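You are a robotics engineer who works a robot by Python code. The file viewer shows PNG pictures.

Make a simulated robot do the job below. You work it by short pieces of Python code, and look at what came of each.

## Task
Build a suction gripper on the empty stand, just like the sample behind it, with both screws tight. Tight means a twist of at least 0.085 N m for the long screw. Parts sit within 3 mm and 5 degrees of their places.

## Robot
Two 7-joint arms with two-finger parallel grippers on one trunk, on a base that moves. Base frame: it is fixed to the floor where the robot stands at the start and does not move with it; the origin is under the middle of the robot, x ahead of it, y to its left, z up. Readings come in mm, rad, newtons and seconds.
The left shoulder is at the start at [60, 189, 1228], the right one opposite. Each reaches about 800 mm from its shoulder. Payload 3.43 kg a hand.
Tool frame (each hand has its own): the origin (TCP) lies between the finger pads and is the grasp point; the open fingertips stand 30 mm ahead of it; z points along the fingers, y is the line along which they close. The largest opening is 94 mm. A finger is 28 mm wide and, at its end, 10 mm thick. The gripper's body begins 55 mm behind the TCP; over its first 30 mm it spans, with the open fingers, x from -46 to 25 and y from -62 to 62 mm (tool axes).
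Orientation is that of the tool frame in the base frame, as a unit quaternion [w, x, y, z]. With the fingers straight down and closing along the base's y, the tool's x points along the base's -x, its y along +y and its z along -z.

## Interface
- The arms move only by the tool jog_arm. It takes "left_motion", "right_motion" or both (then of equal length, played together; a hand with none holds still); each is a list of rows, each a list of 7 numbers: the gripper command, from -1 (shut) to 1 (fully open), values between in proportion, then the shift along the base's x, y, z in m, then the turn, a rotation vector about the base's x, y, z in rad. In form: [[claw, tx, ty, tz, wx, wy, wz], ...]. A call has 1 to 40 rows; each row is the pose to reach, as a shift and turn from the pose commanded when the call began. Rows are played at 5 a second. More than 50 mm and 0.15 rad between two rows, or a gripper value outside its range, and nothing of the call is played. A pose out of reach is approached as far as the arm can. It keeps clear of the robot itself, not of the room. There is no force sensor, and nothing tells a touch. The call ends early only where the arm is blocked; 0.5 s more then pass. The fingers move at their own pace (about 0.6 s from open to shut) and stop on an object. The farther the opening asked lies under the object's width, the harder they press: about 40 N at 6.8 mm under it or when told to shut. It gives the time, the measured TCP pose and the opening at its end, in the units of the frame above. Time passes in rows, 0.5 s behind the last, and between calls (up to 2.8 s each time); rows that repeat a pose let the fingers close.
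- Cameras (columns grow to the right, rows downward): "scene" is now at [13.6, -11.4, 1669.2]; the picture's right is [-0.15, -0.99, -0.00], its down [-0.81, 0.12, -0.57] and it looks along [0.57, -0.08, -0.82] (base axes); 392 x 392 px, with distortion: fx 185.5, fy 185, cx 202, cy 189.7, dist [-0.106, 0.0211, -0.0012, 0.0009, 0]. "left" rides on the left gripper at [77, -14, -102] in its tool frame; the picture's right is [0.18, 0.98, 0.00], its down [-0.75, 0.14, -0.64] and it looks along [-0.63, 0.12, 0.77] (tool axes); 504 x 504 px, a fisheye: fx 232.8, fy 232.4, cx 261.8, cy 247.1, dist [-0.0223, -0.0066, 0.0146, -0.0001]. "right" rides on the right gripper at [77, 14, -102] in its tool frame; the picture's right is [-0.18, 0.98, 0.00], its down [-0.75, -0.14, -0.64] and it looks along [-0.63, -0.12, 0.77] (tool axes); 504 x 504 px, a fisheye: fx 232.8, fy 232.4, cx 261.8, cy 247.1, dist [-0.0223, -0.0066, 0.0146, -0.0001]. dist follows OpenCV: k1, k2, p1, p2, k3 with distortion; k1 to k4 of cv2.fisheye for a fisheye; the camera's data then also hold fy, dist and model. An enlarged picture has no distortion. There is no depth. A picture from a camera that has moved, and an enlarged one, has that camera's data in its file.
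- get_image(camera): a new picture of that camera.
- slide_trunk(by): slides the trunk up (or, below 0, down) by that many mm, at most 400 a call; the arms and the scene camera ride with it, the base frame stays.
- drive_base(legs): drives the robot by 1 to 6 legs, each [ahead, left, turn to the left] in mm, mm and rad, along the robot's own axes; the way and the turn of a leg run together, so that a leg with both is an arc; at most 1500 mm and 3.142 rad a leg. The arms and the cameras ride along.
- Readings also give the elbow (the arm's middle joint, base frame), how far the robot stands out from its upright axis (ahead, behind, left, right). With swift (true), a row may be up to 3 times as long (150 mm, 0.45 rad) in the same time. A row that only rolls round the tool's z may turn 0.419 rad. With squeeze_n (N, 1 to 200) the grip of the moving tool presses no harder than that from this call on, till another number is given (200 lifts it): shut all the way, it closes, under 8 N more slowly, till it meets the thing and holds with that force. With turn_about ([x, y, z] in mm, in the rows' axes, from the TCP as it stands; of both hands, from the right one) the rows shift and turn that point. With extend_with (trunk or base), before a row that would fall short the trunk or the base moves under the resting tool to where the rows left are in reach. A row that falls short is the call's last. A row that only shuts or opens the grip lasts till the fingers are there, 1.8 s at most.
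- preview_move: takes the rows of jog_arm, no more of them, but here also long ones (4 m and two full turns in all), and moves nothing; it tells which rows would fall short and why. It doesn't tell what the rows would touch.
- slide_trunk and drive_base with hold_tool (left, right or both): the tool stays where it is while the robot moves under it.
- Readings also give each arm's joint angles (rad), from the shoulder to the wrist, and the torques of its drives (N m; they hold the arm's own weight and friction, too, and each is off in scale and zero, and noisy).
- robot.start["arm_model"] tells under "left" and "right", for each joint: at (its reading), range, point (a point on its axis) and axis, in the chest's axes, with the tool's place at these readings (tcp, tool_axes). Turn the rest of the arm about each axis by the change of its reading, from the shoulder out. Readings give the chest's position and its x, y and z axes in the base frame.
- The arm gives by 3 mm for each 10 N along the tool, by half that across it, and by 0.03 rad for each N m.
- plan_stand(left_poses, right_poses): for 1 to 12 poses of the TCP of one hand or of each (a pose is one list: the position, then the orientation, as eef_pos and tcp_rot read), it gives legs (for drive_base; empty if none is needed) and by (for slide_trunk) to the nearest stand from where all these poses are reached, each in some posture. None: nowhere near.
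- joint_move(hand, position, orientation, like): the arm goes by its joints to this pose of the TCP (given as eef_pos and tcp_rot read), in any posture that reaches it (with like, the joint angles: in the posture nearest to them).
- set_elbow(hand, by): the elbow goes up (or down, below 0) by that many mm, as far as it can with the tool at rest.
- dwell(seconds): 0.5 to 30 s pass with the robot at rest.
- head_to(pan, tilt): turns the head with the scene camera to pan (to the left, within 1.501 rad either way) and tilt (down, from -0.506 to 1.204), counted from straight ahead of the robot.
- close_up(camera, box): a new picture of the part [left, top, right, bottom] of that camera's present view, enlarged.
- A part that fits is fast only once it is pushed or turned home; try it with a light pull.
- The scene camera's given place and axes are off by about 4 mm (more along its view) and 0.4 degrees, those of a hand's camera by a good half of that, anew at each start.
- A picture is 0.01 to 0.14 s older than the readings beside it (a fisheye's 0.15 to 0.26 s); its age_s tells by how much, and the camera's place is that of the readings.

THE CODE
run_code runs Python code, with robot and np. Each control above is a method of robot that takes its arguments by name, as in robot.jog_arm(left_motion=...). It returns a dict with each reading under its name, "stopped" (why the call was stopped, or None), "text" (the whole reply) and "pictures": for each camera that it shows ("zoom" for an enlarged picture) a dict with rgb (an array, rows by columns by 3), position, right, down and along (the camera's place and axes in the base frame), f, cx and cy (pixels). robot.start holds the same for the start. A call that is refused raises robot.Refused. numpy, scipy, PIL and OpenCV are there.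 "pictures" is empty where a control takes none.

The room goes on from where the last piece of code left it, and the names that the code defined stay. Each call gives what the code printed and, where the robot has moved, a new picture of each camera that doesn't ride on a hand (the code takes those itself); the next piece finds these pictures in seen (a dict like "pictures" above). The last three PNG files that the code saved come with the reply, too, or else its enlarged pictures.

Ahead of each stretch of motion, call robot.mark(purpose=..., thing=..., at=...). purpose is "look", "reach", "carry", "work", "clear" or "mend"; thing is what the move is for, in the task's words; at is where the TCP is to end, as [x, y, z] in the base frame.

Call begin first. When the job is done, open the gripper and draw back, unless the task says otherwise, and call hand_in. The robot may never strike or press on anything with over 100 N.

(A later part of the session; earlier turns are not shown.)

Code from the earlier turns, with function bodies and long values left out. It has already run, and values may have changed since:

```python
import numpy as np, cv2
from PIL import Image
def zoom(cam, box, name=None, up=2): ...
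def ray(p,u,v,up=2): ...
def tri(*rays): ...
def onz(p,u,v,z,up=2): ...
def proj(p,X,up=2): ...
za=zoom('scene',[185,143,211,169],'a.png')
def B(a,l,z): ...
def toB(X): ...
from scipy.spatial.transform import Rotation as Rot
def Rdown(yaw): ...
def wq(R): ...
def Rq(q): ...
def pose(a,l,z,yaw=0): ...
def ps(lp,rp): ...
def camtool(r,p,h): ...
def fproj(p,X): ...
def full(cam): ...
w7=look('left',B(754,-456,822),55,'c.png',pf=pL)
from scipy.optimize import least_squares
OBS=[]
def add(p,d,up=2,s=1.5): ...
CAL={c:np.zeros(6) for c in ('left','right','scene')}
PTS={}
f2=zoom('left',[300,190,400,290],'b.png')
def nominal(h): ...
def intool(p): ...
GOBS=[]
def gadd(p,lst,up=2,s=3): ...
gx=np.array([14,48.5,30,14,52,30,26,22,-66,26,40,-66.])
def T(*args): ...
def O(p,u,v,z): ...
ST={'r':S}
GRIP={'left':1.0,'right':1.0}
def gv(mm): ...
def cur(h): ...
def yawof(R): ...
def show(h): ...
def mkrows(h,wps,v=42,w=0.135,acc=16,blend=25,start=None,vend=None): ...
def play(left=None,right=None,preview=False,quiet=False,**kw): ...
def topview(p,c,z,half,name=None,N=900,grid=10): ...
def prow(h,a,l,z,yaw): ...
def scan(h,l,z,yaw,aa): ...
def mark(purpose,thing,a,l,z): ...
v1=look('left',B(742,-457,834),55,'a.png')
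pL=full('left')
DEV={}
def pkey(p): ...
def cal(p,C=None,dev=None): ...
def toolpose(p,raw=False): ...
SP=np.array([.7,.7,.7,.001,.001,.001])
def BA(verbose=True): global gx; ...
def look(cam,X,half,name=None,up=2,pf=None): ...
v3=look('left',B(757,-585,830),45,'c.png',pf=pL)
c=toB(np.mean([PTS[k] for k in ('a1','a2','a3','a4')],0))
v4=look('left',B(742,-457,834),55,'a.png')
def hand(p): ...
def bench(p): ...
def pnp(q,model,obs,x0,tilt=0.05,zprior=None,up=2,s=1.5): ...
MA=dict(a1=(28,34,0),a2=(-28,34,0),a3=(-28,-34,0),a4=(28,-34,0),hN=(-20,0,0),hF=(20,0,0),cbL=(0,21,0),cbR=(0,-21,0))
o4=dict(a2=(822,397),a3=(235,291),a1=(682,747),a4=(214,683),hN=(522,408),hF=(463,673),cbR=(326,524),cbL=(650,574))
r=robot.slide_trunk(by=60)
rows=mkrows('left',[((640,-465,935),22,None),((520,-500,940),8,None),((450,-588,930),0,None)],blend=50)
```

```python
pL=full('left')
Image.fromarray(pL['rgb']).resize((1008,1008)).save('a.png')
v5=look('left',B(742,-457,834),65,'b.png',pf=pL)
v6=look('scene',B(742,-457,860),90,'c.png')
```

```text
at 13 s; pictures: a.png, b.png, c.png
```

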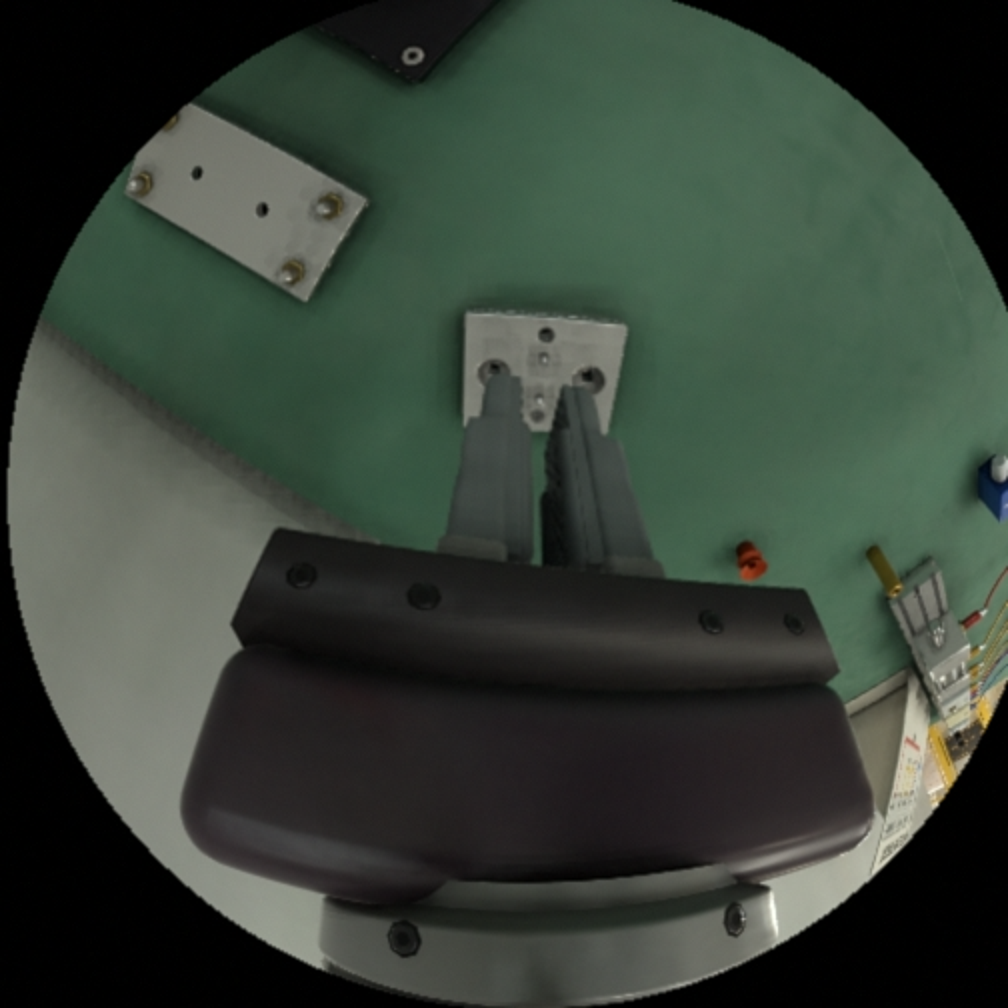

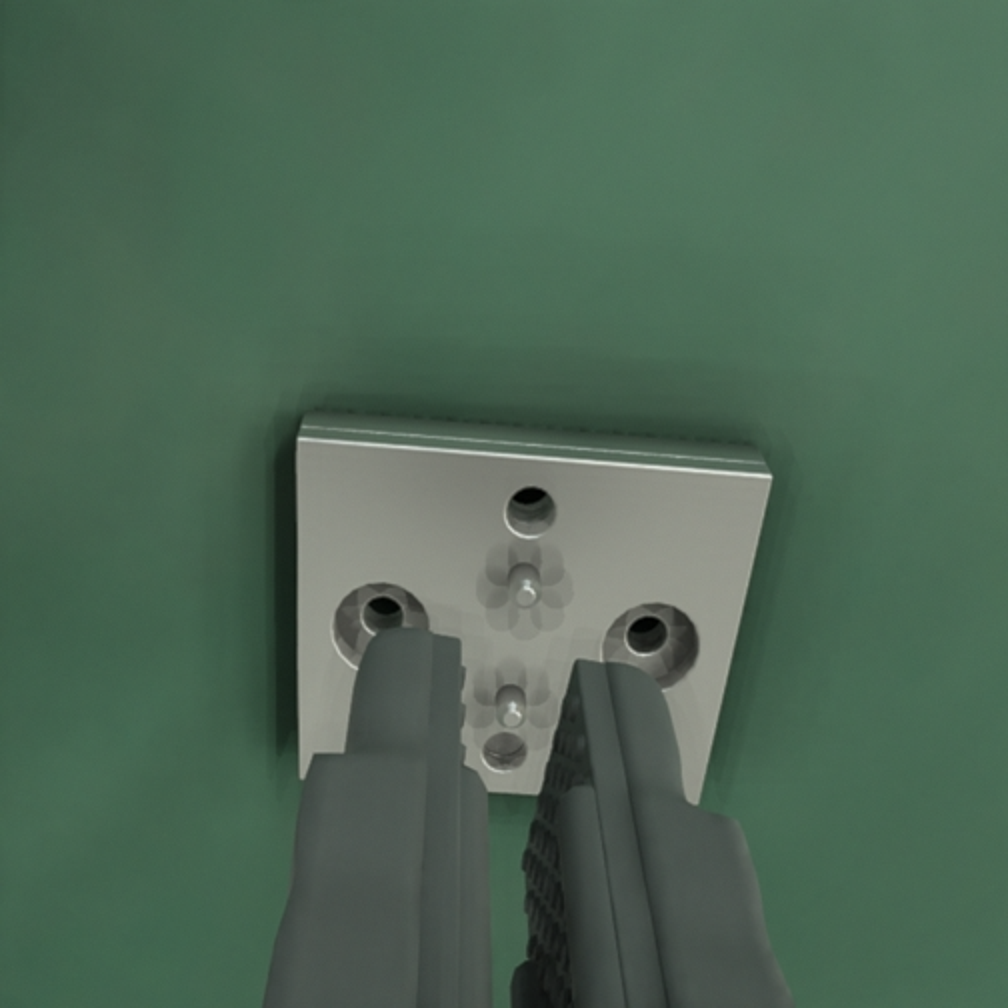

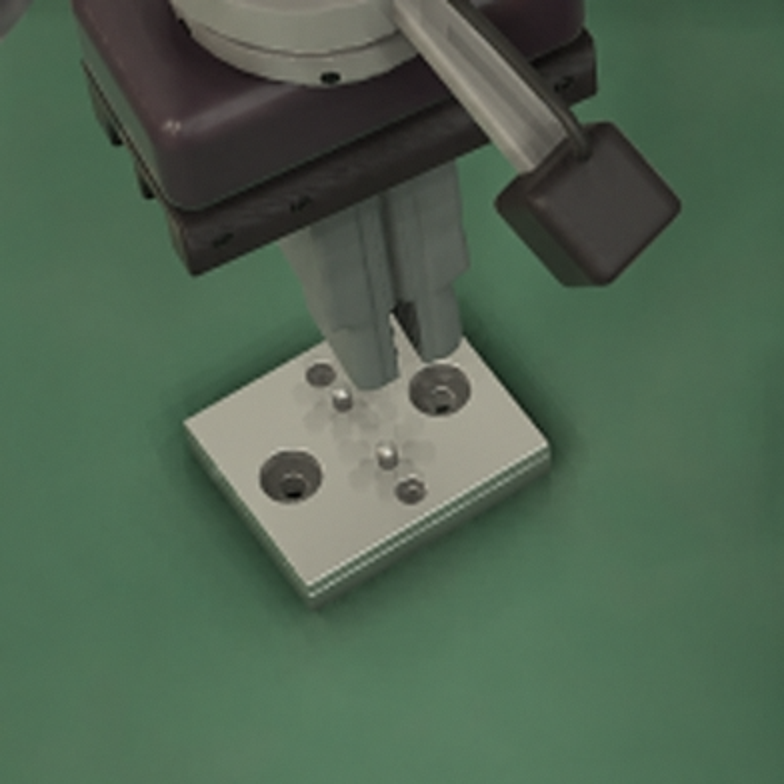

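```python
def H(p,u,v,z): return onz(hand(p),u,v,z)
def Hx(p,u,v,x):
    o,d=ray(hand(p),u,v); return o+d*(x-o[0])/d[0]
print('holding',H(v4,228,365,-30),H(v4,805,463,-30), 'seam', H(v4,193,356,-30.5),H(v4,809,465,-30.5))
print('now',H(v5,461,640,-30),H(v5,577,660,-30),'seam',H(v5,432,632,-30.5),H(v5,606,661,-30.5))
print('seam lower',Hx(v5,420,1000,-14),Hx(v5,640,1000,-14))
print('seam open',Hx(f2,406,211,-14),Hx(f2,560,440,-14),Hx(f2,840,950,-14))
print('ridge open',Hx(f2,412,440,-14),Hx(f2,670,970,-14))
print('seam holding',Hx(v4,193,356,-14),Hx(v4,25,780,-14),Hx(v4,809,465,-14),Hx(v4,1005,890,-14))
v7=zoom('left',[215,170,335,290],'a.png'); v7['cam']='left'
x=pnp(bench(v5),MA,dict(a2=(771,477),a3=(298,438),a4=(301,779),a1=(698,804),hN=(530,512),hF=(503,752)),(742,-457,835,30))
v8=look('right',cur('left')[0]+[0,0,10],70,'b.png')
```

```text
holding [-14.2 -35.5 -30. ] [-14.2  38.  -30. ] seam [-14.3 -39.7 -30.5] [-13.8  38.8 -30.5]
now [-13.9  -6.6 -30. ] [-13.9   6.7 -30. ] seam [-14.1  -9.9 -30.5] [-14.1  10.1 -30.5]
seam lower [-14.   -9.5  31.7] [-14.    7.8  28.1]
seam open [-14.   52.2 -30.6] [-14.   53.7   0.2] [-14.   52.   43.8]
ridge open [-14.   42.2   3.1] [-14.   41.8  46.4]
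seam holding [-14.  -39.9 -31.2] [-14.  -38.5  42.9] [-14.   38.6 -30.1] [-14.   38.3  41.3]
pos [747.56, -447.69, 832.32] rx,ry,yaw deg [-0.07, -0.05, 36.07] sd [0.2, 0.2, 0.59] [0.6, 0.57, 0.2] rms px 0.9
at 13 s; pictures: a.png, b.png
```

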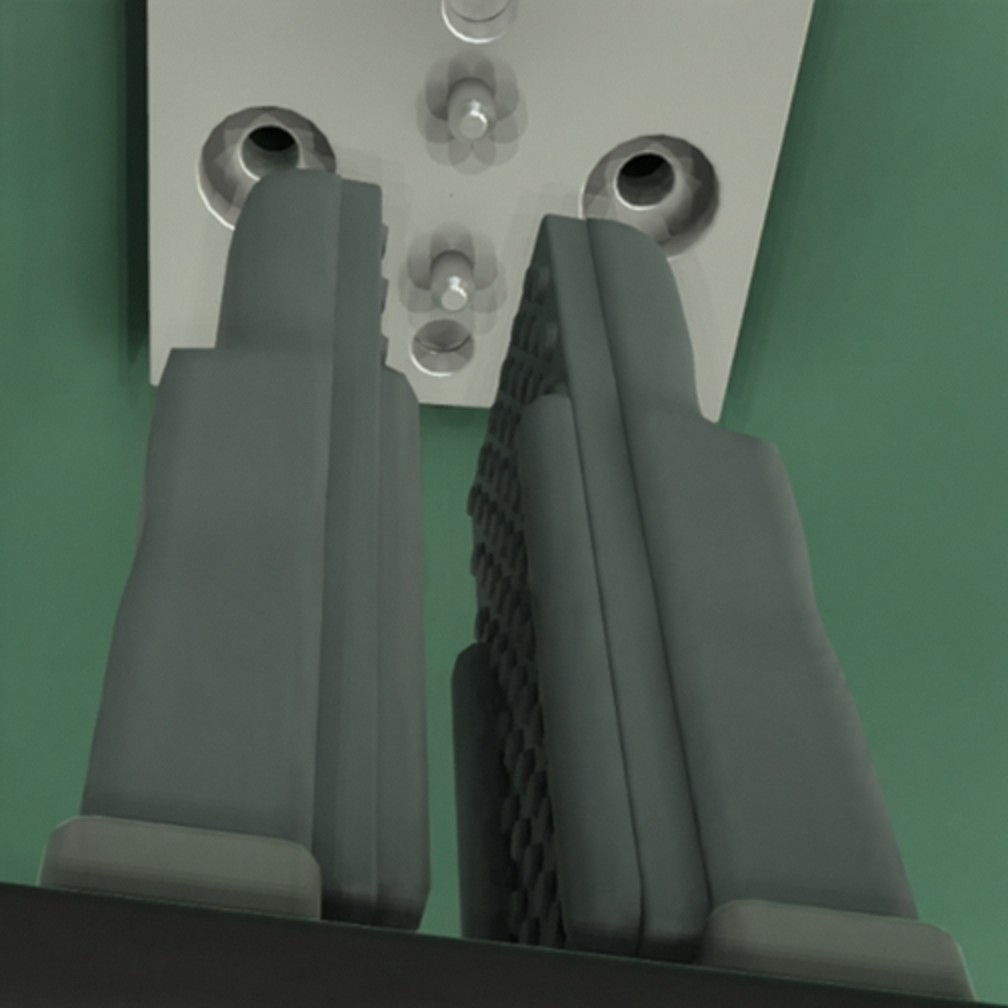

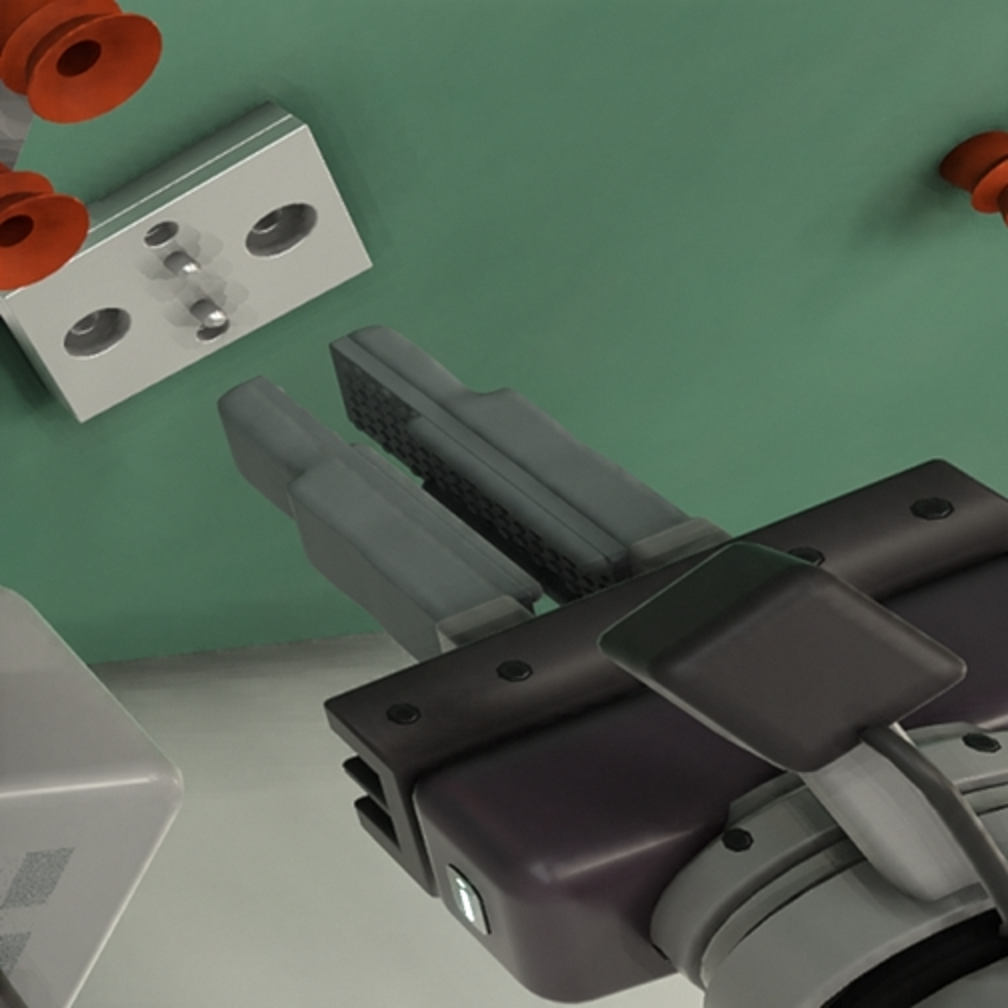

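```python
r=robot.dwell(seconds=0.5); ST['r']=r
show('left')
v9=zoom('left',[215,170,335,290],'a.png'); v9['cam']='left'
v10=look('right',cur('left')[0]+[0,0,-5],35,'b.png')
v11=look('scene',cur('left')[0]+[0,0,-10],45,'c.png')
print(v9['f'],v10['f'])
```

```text
left TCP(bench) [742.16, -457.99, 916.18] yaw 30.08 tilt mrad [0.8, -5.4] gap 0.0 read [ 741.9 -458.9  916.2] q [-0.185, 1.279, 0.176, 1.026, 0.009, 0.656, 0.686] tau [-0.13, -16.9, -9.49, -3.44, -0.01, 0.01, -0.03]
911.3 1880.2
at 14 s; pictures: scene, a.png, b.png, c.png
```

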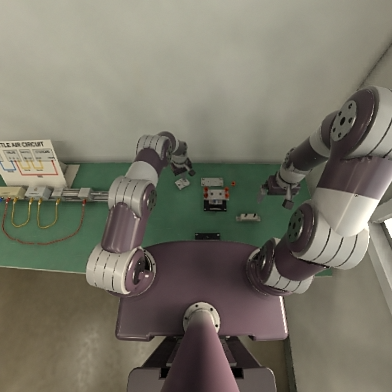

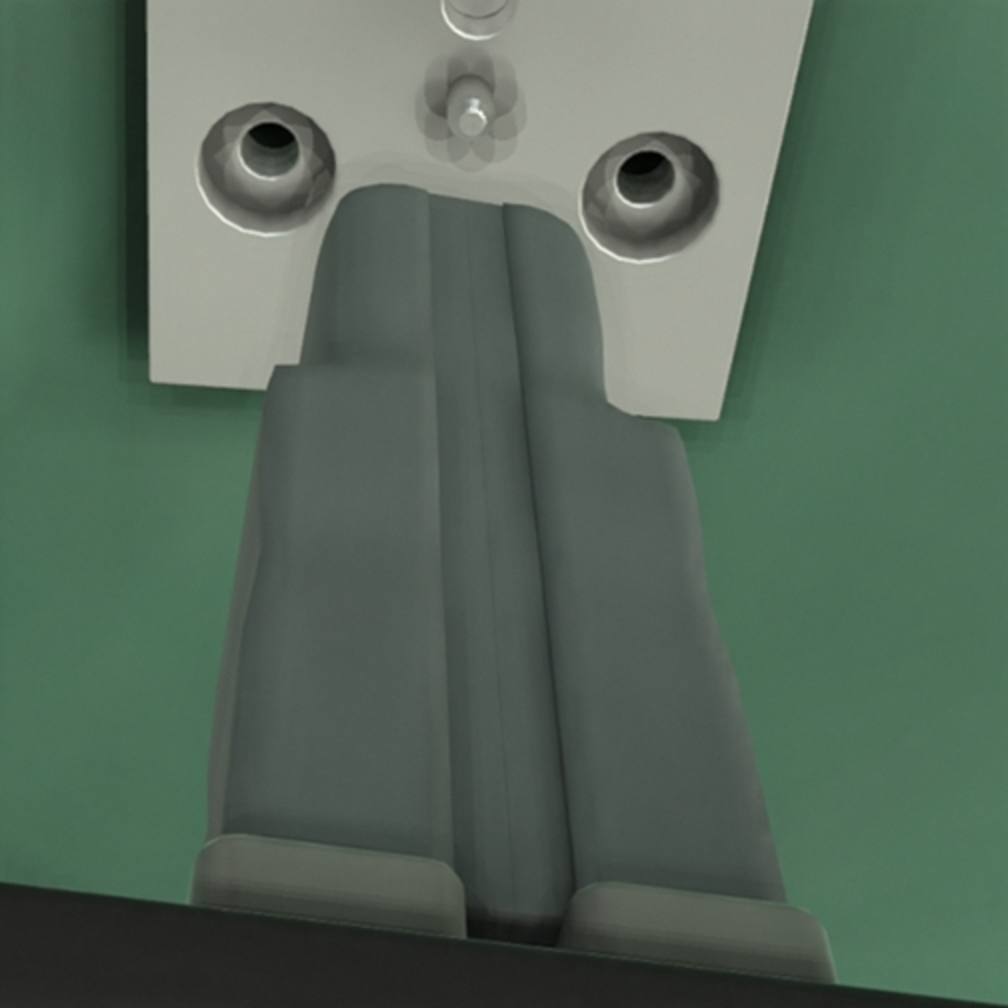

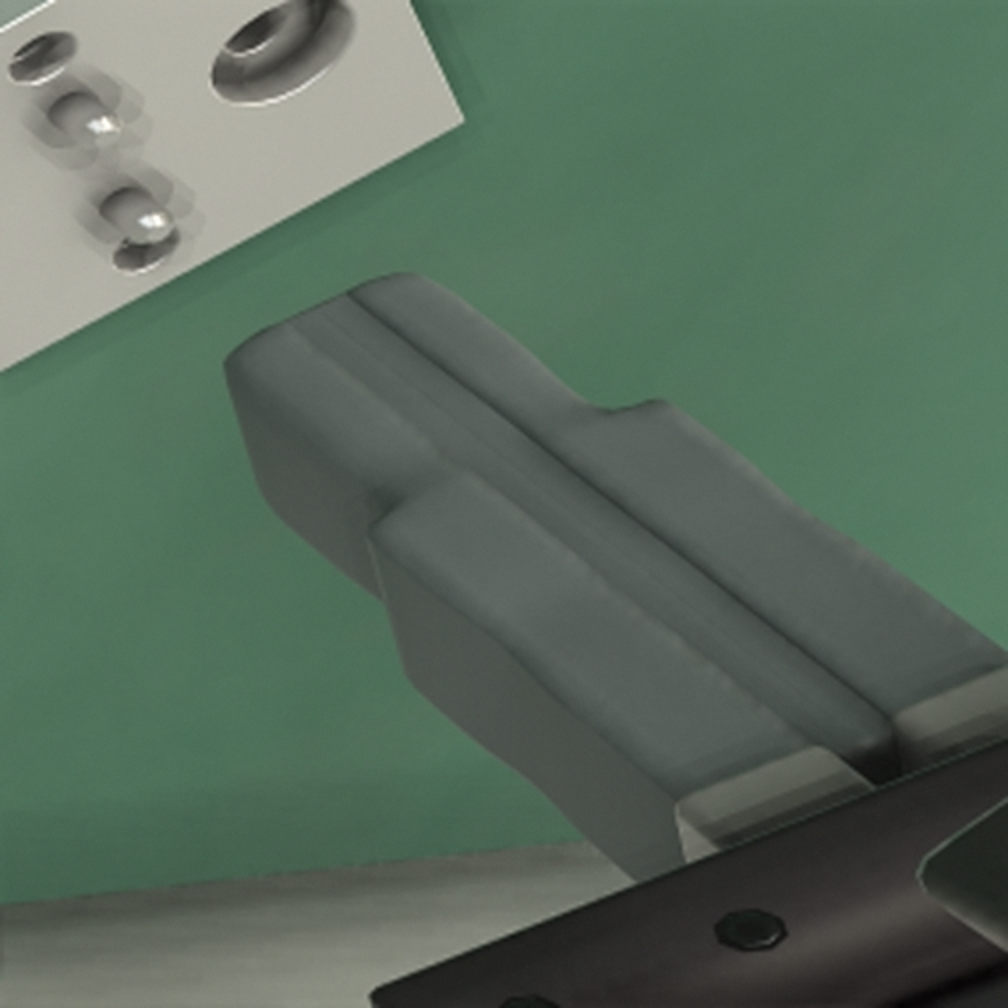

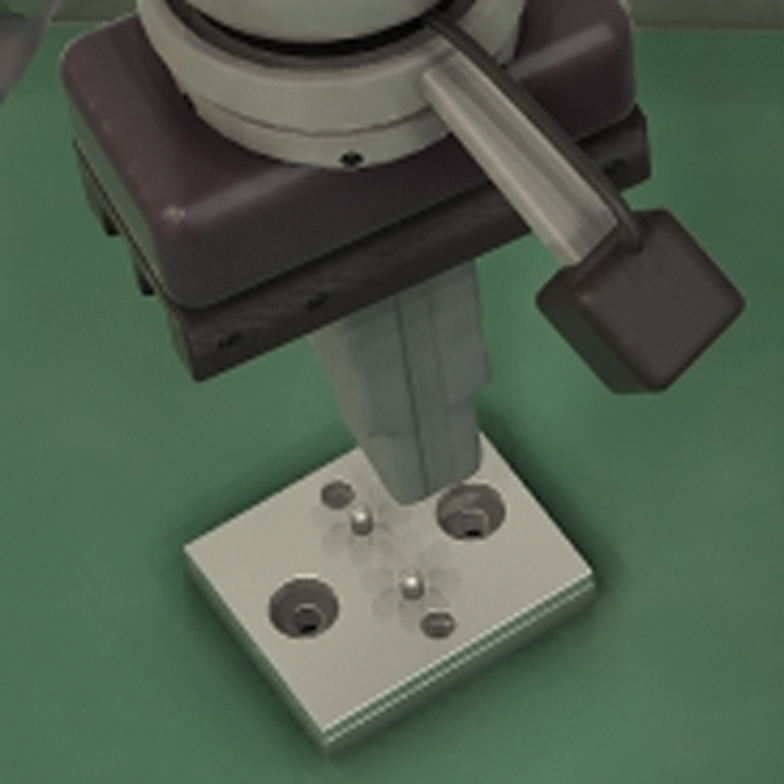

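```python
v12=look('left',B(747,-448,834),45,'a.png')
def onplane(q,u,v,P,n):
    o,d=ray(q,u,v); return o+d*((np.array(P)-o)@n)/(d@n)
def vdrop(q,top,bot,P):
    """height of an upright edge whose top point P is known"""
    o,d=ray(q,*bot); o2,d2=ray(q,*top)
    P=o2+d2*((np.array(P)-o2)@d2)
    x,e=tri((o,d),(P,np.array([0,0,1.]))); return P[2]-x[2],e
print(vdrop(bench(v8),(306,125),(272,102),(705,-437,835)))
print(vdrop(bench(v11),(594,571),(593,596),(745,-492,835)))
print(vdrop(bench(v6),(551,446),(550,466),(745,-492,835)))
print(vdrop(hand(v4),(235,291),(251,253),(-26.3,-34.2,-22.9)),vdrop(hand(v4),(822,397),(800,352),(-26.3,33.8,-22.9)))
print(vdrop(bench(w7),(724,262),(723,211),(702,-442,835)),vdrop(bench(za),(412,497),(412,531),(702,-442,835)))
print(T((v8,306,125),(v11,327,729),(v5,771,477)),T((v8,372,264),(v11,185,547),(v5,698,804)))
```

```text
(np.float64(11.470319761320866), [0.03, 0.03])
(np.float64(10.001546013290636), [0.38, 0.38])
(np.float64(8.935137114140161), [0.36, 0.36])
(np.float64(12.18729047885325), [0.0, 0.0]) (np.float64(12.552327723654543), [0.11, 0.11])
(np.float64(11.633444315134284), [0.13, 0.13]) (np.float64(11.36093747616303), [0.07, 0.07])
(array([ 703.9, -438.1,  836.3]), [1.14, 0.59, 0.63]) (array([ 748.4, -405.2,  835.7]), [1.08, 0.67, 0.59])
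at 14 s; pictures: a.png
```

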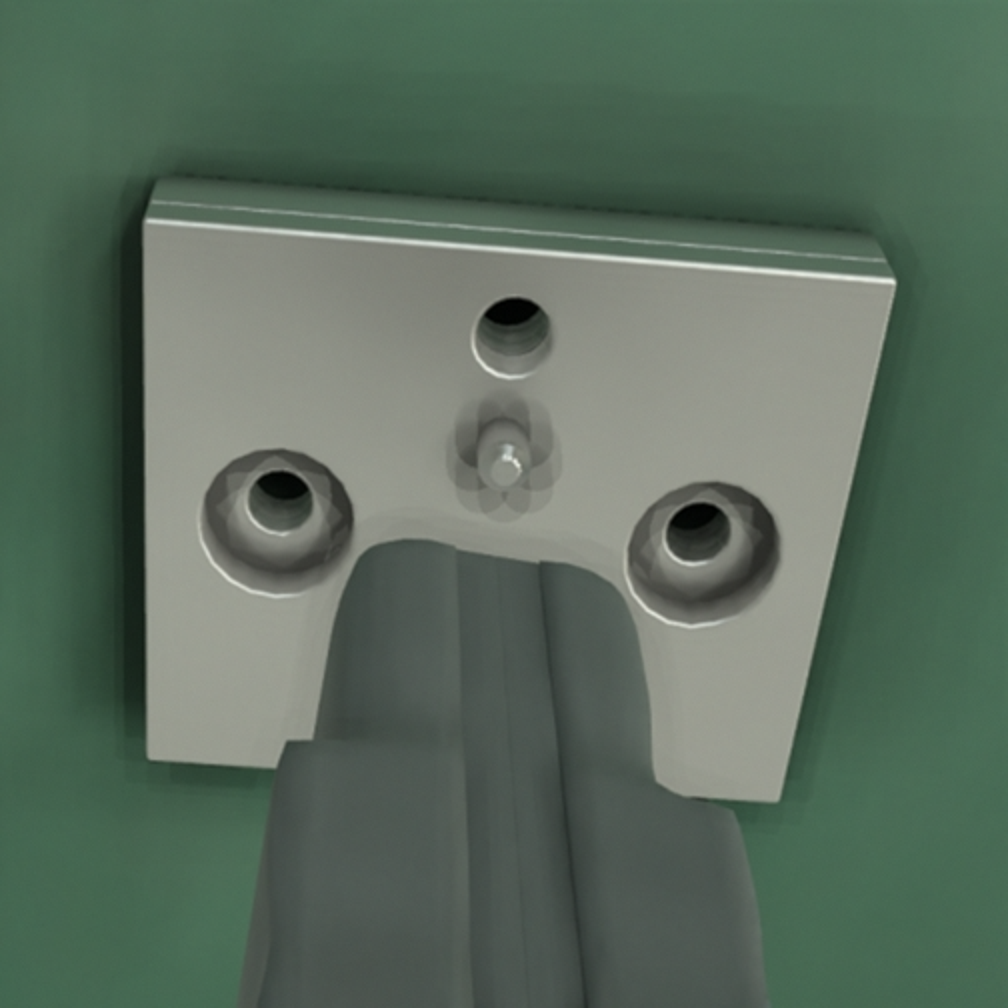

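```python
MA=dict(a1=(27.7,33.8,0),a2=(-27.7,33.8,0),a3=(-27.7,-33.8,0),a4=(27.7,-33.8,0),hN=(-20,0,0),hF=(20,0,0),cbL=(0,21,0),cbR=(0,-21,0))
o12=dict(a2=(895,281),a3=(144,220),a4=(147,760),a1=(780,802),hN=(512,337),cbR=(277,522),cbL=(703,553))
xb=pnp(bench(v12),MA,o12,(742,-457,835,30),tilt=0.003)
x=pnp(hand(v4),MA,o4,(0,0,-20),tilt=0.005)
mark('mend','adapter plate',xb[0],xb[1],xb[2]+18.5)
yw=np.degrees(xb[5])
GRIP['left']=-1
rows=mkrows('left',[((xb[0],xb[1],880),yw,1.0,12),((xb[0],xb[1],xb[2]+18.5),yw,gv(84),10)],acc=8)
for k in range(4): rows[k][0]=1.0
print(np.round(np.array(rows)*[1,1e3,1e3,1e3,1,1,1],2).tolist())
r=play(left=rows,squeeze_n=200)
v13=look('left',B(747,-448,834),55,'a.png')
```

```text
pos [746.57, -449.03, 834.34] rx,ry,yaw deg [0.04, -0.01, 36.09] sd [0.11, 0.11, 0.31] [0.16, 0.16, 0.1] rms px 1.0
pos [1.18, -0.26, -22.04] rx,ry,yaw deg [0.06, -0.14, 0.06] sd [0.16, 0.07, 0.28] [0.23, 0.22, 0.14] rms px 1.1
[[1.0, 0.03, 0.87, -3.16, 0.0, 0.0, 0.01], [1.0, 0.12, 3.38, -12.25, 0.0, 0.0, 0.04], [1.0, 0.23, 6.27, -22.72, 0.0, 0.0, 0.07], [1.0, 0.31, 8.62, -33.26, 0.0, 0.0, 0.1], [0.95, 0.35, 9.72, -42.48, 0.0, 0.0, 0.1], [0.88, 0.36, 9.98, -51.49, 0.0, 0.0, 0.1], [0.81, 0.36, 9.98, -60.06, 0.0, 0.0, 0.1], [0.79, 0.36, 9.98, -63.33, 0.0, 0.0, 0.1]]
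8 rows, t 16.0 stopped None
left TCP(bench) [744.6, -448.77, 852.93] yaw 36.32 tilt mrad [-2.2, 0.9] gap 84.0 read [ 746.4 -450.5  853.7] q [-0.169, 1.508, 0.133, 0.833, 0.002, 0.668, 0.785] tau [0.19, -17.18, -9.57, -3.3, 0.03, 0.05, -0.01]
at 16 s; pictures: scene, a.png
```

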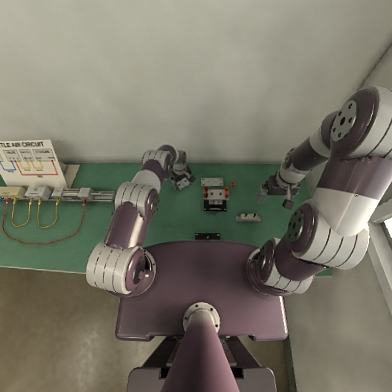

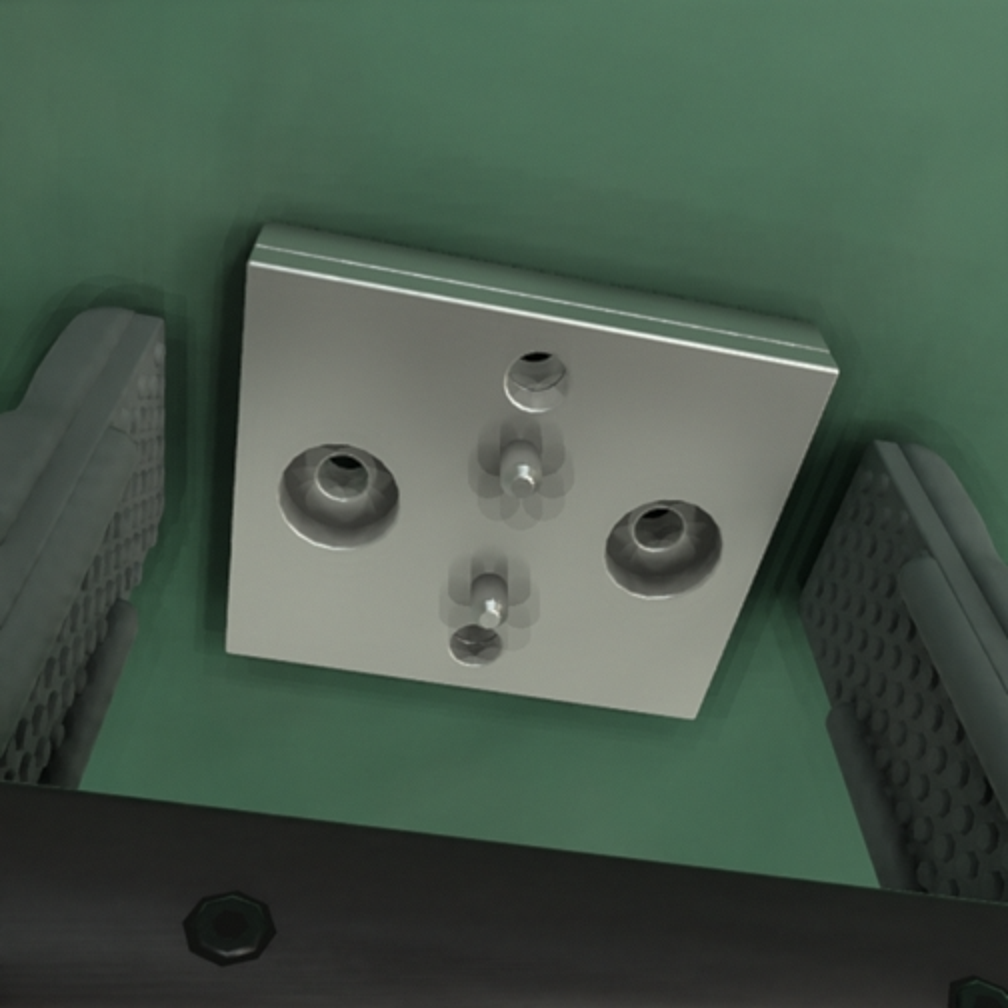

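```python
o13=dict(a2=(838,372),a3=(248,263),a1=(695,719),a4=(226,652),hN=(536,381),hF=(475,645),cbR=(339,496),cbL=(663,549))
x=pnp(hand(v13),MA,o13,(0,0,-20),tilt=0.005)
def rel(h,steps):
    """steps: list of (grip, da, dl, dz[, dyaw deg]) from the commanded pose, bench axes, mm"""
    return [[float(s[0])]+[float(v) for v in B(s[1],s[2],s[3])/1000]+[0.,0.,float(np.radians(s[4])) if len(s)>4 else 0.] for s in steps]
dz=min(0,max(-1.5,x[2]+18.5)); print('dz',dz)
r=play(left=rel('left',[(gv(76),0,0,dz),(-1,0,0,dz),(-1,0,0,dz)]))
v14=look('left',B(747,-448,834),55,'a.png')
r=play(left=rel('left',[(-1,0,0,2),(-1,0,0,5)]))
v15=look('left',B(747,-448,839),55,'b.png')
```

```text
pos [0.96, -0.74, -19.83] rx,ry,yaw deg [0.15, 0.04, -0.29] sd [0.16, 0.07, 0.27] [0.23, 0.22, 0.14] rms px 0.8
dz -1.3315322387979869
3 rows, t 16.9 stopped None
left TCP(bench) [746.3, -447.62, 854.14] yaw 36.30 tilt mrad [-2.3, -0.5] gap 67.9 read [ 746.4 -449.5  853.2] q [-0.166, 1.513, 0.129, 0.827, 0.002, 0.674, 0.782] tau [0.63, -16.25, -8.43, -2.52, -0.23, -0.32, 0.02]
2 rows, t 17.7 stopped None
left TCP(bench) [746.12, -448.34, 856.05] yaw 36.31 tilt mrad [-6.0, -0.4] gap 67.9 read [ 747.5 -449.5  856.1] q [-0.168, 1.503, 0.129, 0.834, 0.0, 0.677, 0.784] tau [-0.05, -17.37, -10.12, -3.22, -0.02, 0.06, 0.01]
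at 18 s; pictures: scene, a.png, b.png
```

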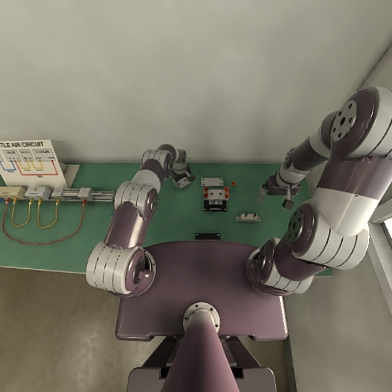

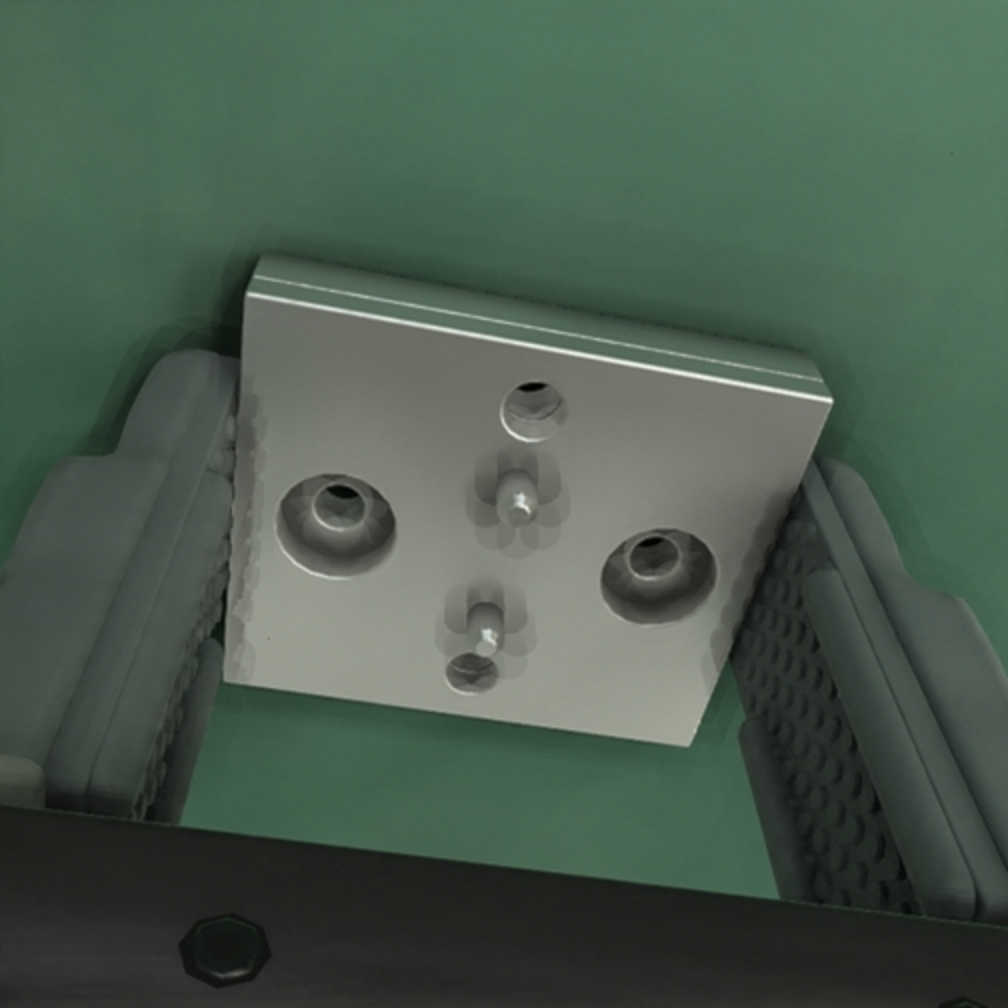

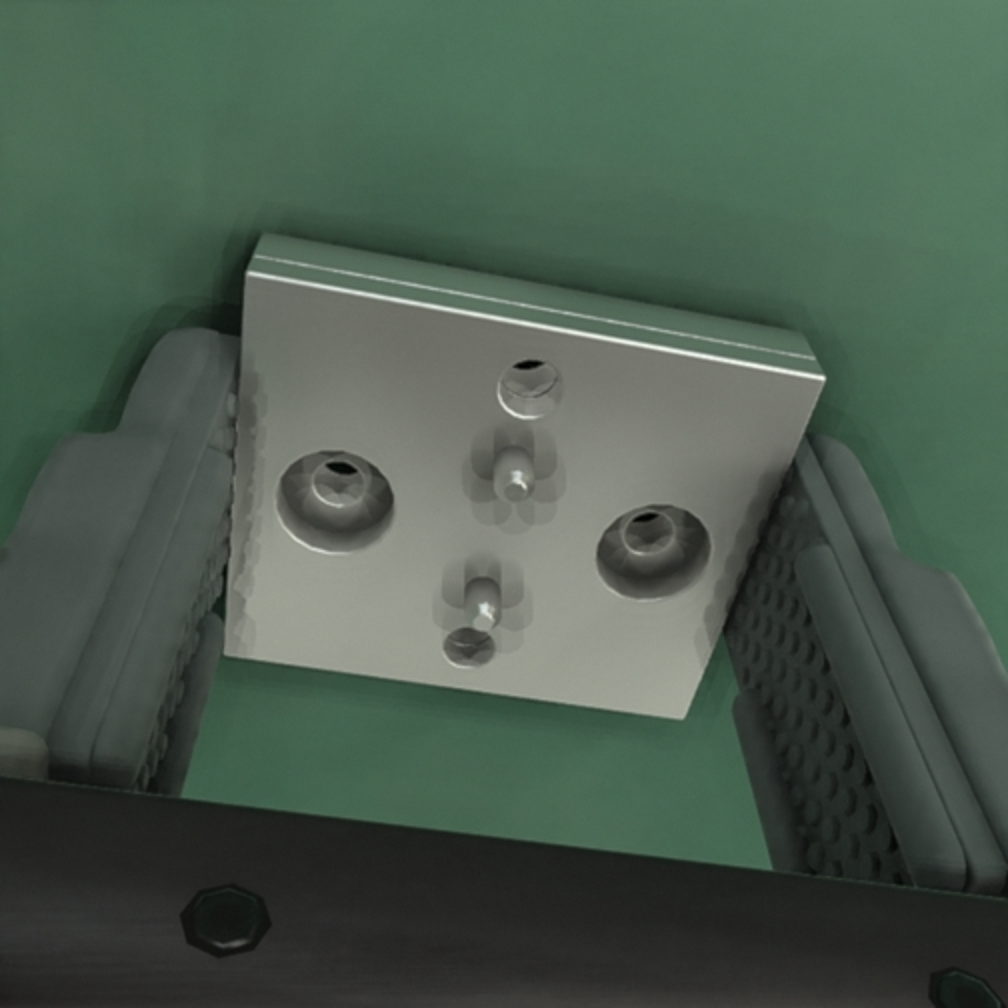

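```python
o14=dict(a2=(832,401),a3=(246,293),a1=(691,746),a4=(222,681),hN=(533,411),hF=(471,673),cbR=(336,526),cbL=(659,576))
o15=dict(a2=(825,378),a3=(246,273),a1=(684,719),a4=(224,656),hN=(529,388),hF=(468,647),cbR=(335,502),cbL=(653,552))
x=pnp(hand(v14),MA,o14,(0,0,-20));x=pnp(hand(v15),MA,o15,(0,0,-20))
BX=[190,125,350,285]
def zb_(cam,box,name=None):
    p=zoom(cam,box,name); p['cam']=cam; return p
g0=zb_('left',BX,'a.png')
r=robot.dwell(seconds=2); ST['r']=r; show('left')
g1=zb_('left',BX,'b.png')
def shift(p,q,u,v,h=14,up=2):
    u=int(u/up);v=int(v/up)
    a=cv2.cvtColor(p['rgb'],cv2.COLOR_RGB2GRAY).astype(np.float32); b=cv2.cvtColor(q['rgb'],cv2.COLOR_RGB2GRAY).astype(np.float32)
    m=cv2.matchTemplate(b[v-h-12:v+h+13,u-h-12:u+h+13],a[v-h:v+h+1,u-h:u+h+1],cv2.TM_CCOEFF_NORMED)
    _,mx,_,(j,i)=cv2.minMaxLoc(m)
    f=lambda l,c,r:0.5*(l-r)/(l-2*c+r)
    try: return np.round([(j-12+f(*m[i,j-1:j+2]))*up,(i-12+f(*m[i-1:i+2,j]))*up,mx],2).tolist()
    except Exception: return None
for k in o15:
    u,v=(fproj(hand(g0),np.array(MA[k])+x[:3])[0]+0.5)*2
    print(k,round(u),round(v),shift(g0,g1,u,v))
```

```text
pos [0.89, -0.36, -19.06] rx,ry,yaw deg [-0.01, -0.14, -0.26] sd [0.18, 0.08, 0.29] [0.38, 0.35, 0.17] rms px 1.0
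pos [0.92, -0.37, -19.08] rx,ry,yaw deg [-0.08, -0.19, -0.22] sd [0.18, 0.08, 0.29] [0.39, 0.36, 0.17] rms px 0.7
left TCP(bench) [746.27, -448.3, 855.96] yaw 36.31 tilt mrad [-5.8, -0.5] gap 67.9 read [ 747.6 -449.4  856.1] q [-0.168, 1.503, 0.129, 0.833, 0.0, 0.679, 0.784] tau [0.1, -17.52, -9.9, -3.47, -0.03, 0.01, 0.01]
a2 839 462 [-0.11, 0.03, 1.0]
a3 191 348 [-0.04, 0.04, 1.0]
a1 682 844 [-0.03, -0.03, 1.0]
a4 169 774 [0.06, 0.05, 1.0]
hN 509 476 [0.04, 0.06, 1.0]
hF 442 765 [0.12, 0.09, 1.0]
cbR 292 605 [0.11, -0.1, 0.99]
cbL 647 660 [-0.27, -0.17, 0.99]
at 20 s; pictures: scene, a.png, b.png
```

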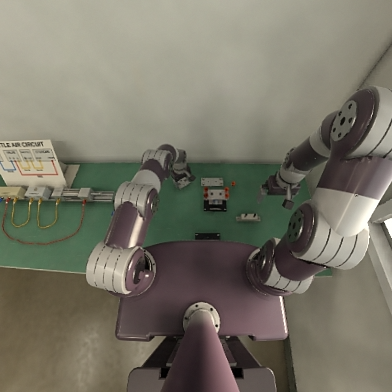

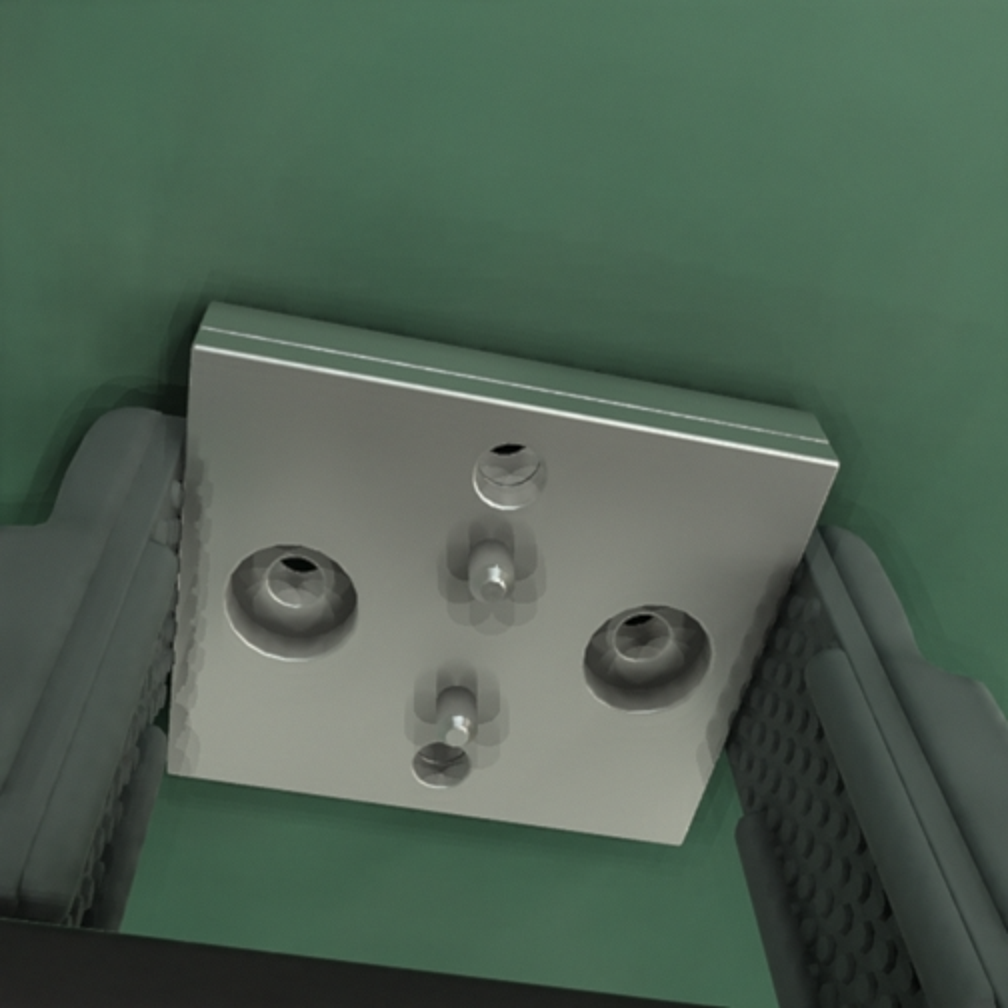

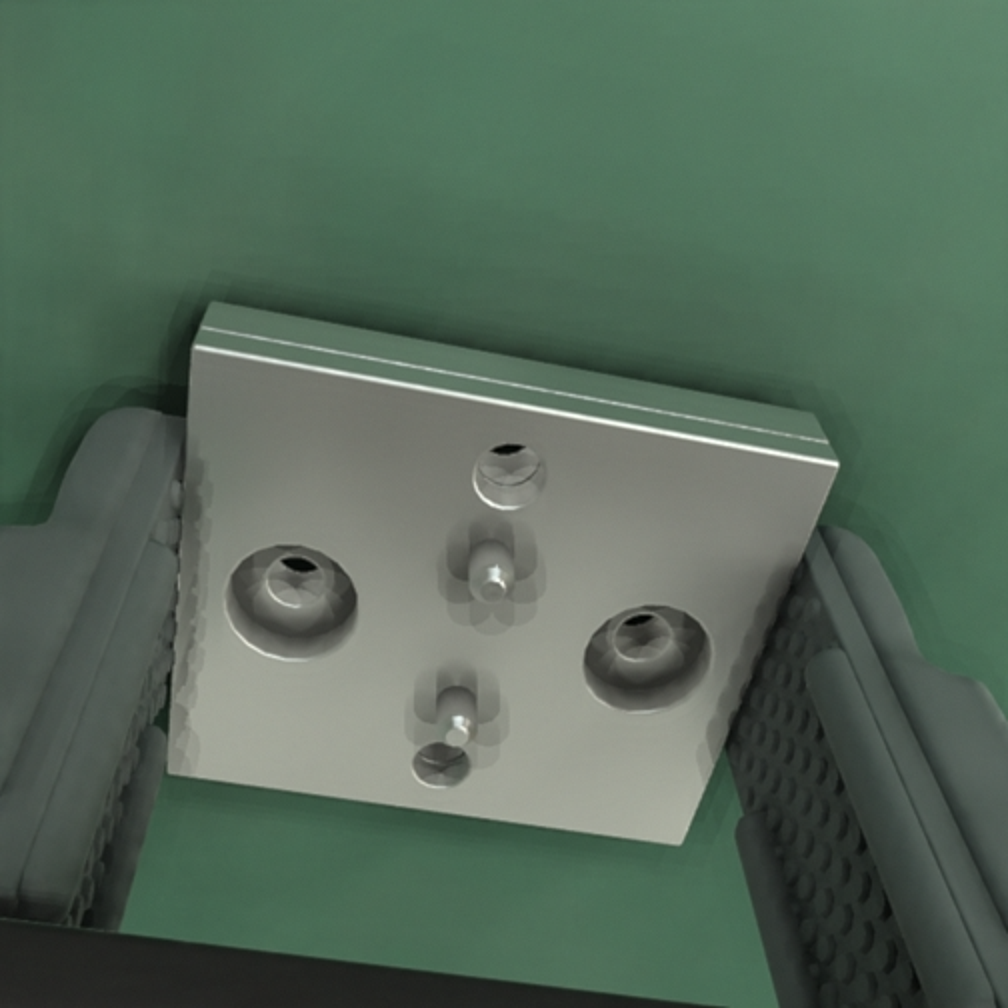

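```python
mark('carry','adapter plate',408,-588,895)
rows=mkrows('left',[((735,-448,880),34,None,15),((560,-465,890),12,None),((480,-540,925),2,None),((445,-588,920),0,None,20)],v=35,acc=10,blend=45)
play(left=rows,preview=True)
r=play(left=rows)
g2=zb_('left',BX,'a.png')
for k in o15:
    u,v=(fproj(hand(g0),np.array(MA[k])+x[:3])[0]+0.5)*2
    print(k,shift(g0,g2,u,v))
v16=look('left',B(400,-588,845),75,'b.png')
```

```text
16 rows; every row is in reach
16 rows, t 23.4 stopped None
left TCP(bench) [446.43, -587.9, 921.46] yaw -0.46 tilt mrad [4.0, -3.3] gap 67.9 read [ 446.2 -589.4  920. ] q [-0.833, 0.81, 0.541, 1.85, 0.028, -0.066, 0.78] tau [0.12, -12.65, -6.18, -0.26, -0.1, 0.07, 0.01]
a2 [0.45, -0.62, 0.92]
a3 [-1.1, 0.13, 0.94]
a1 [-0.21, -0.46, 0.99]
a4 [13.92, 1.82, 0.89]
hN [-11.47, 19.59, 0.56]
hF [-0.9, 0.34, 0.93]
cbR [2.32, 6.06, 0.68]
cbL [-0.13, 1.64, 0.79]
at 23 s; pictures: scene, a.png, b.png
```

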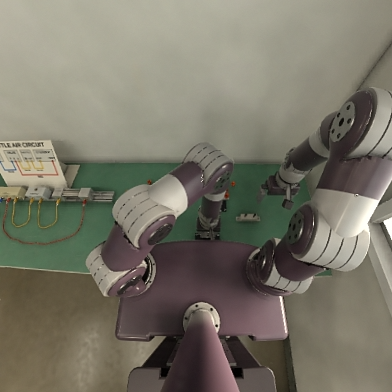

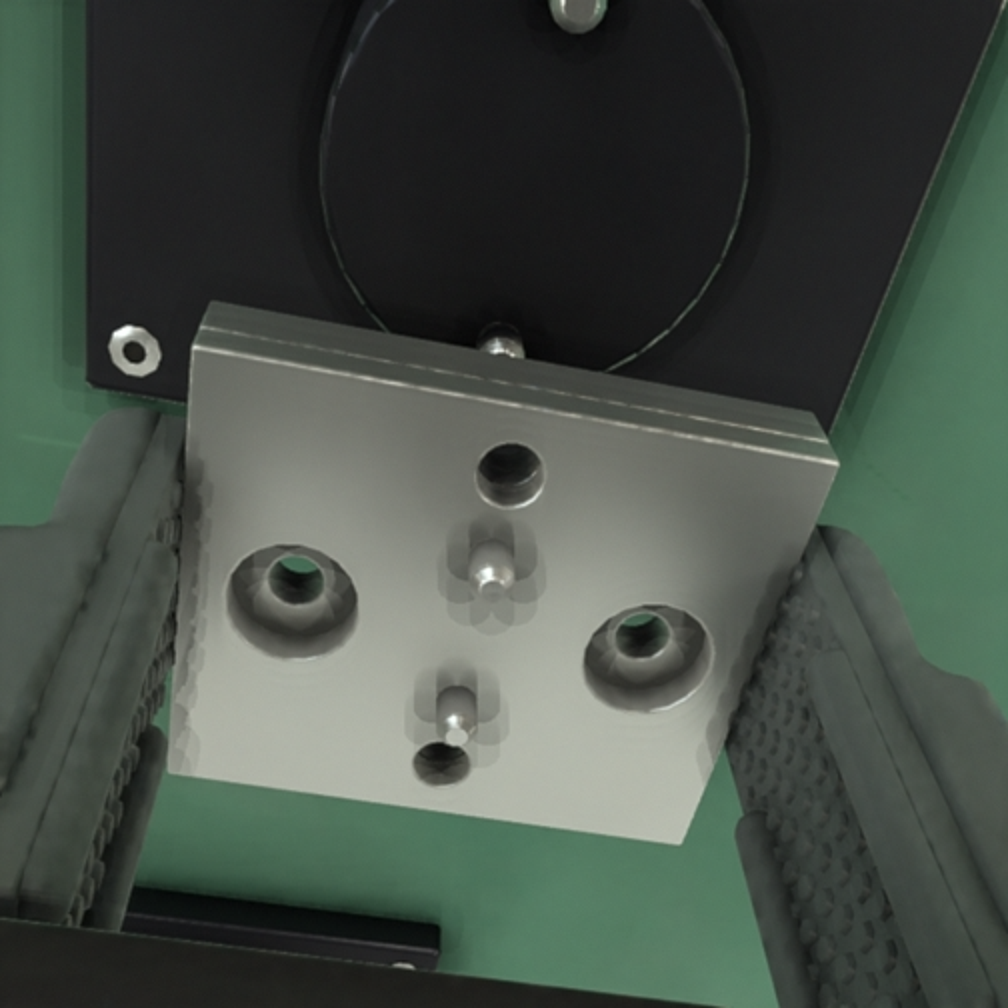

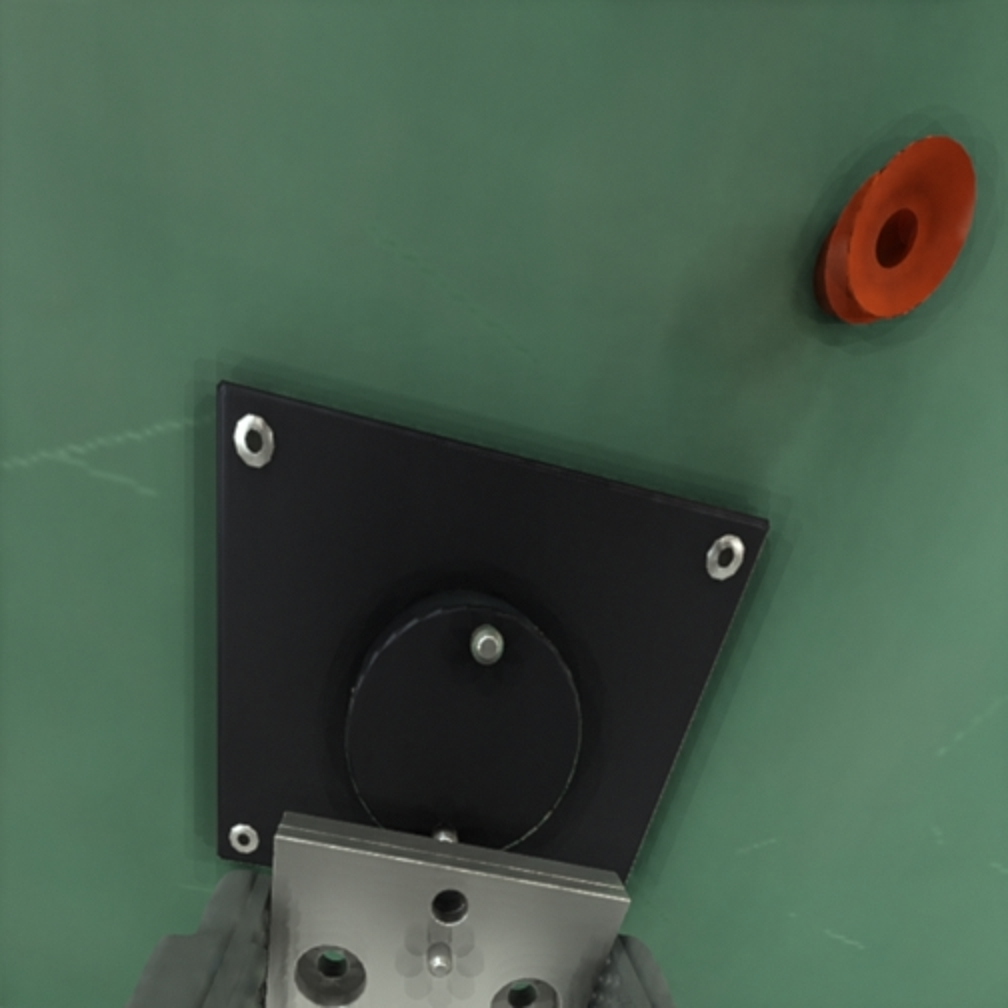

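```python
v17=look('left',B(400,-588,863),32,'a.png')
v18=look('right',B(420,-588,865),50,'b.png')
add(v16,dict(NR=(254,440),NL=(725,556),FR=(243,838)),s=1.2)
add(g2,dict(FR=(134,351)),s=1.5)
print(v17['f'],v18['f'])
```

```text
904.0 690.7
at 23 s; pictures: a.png, b.png
```

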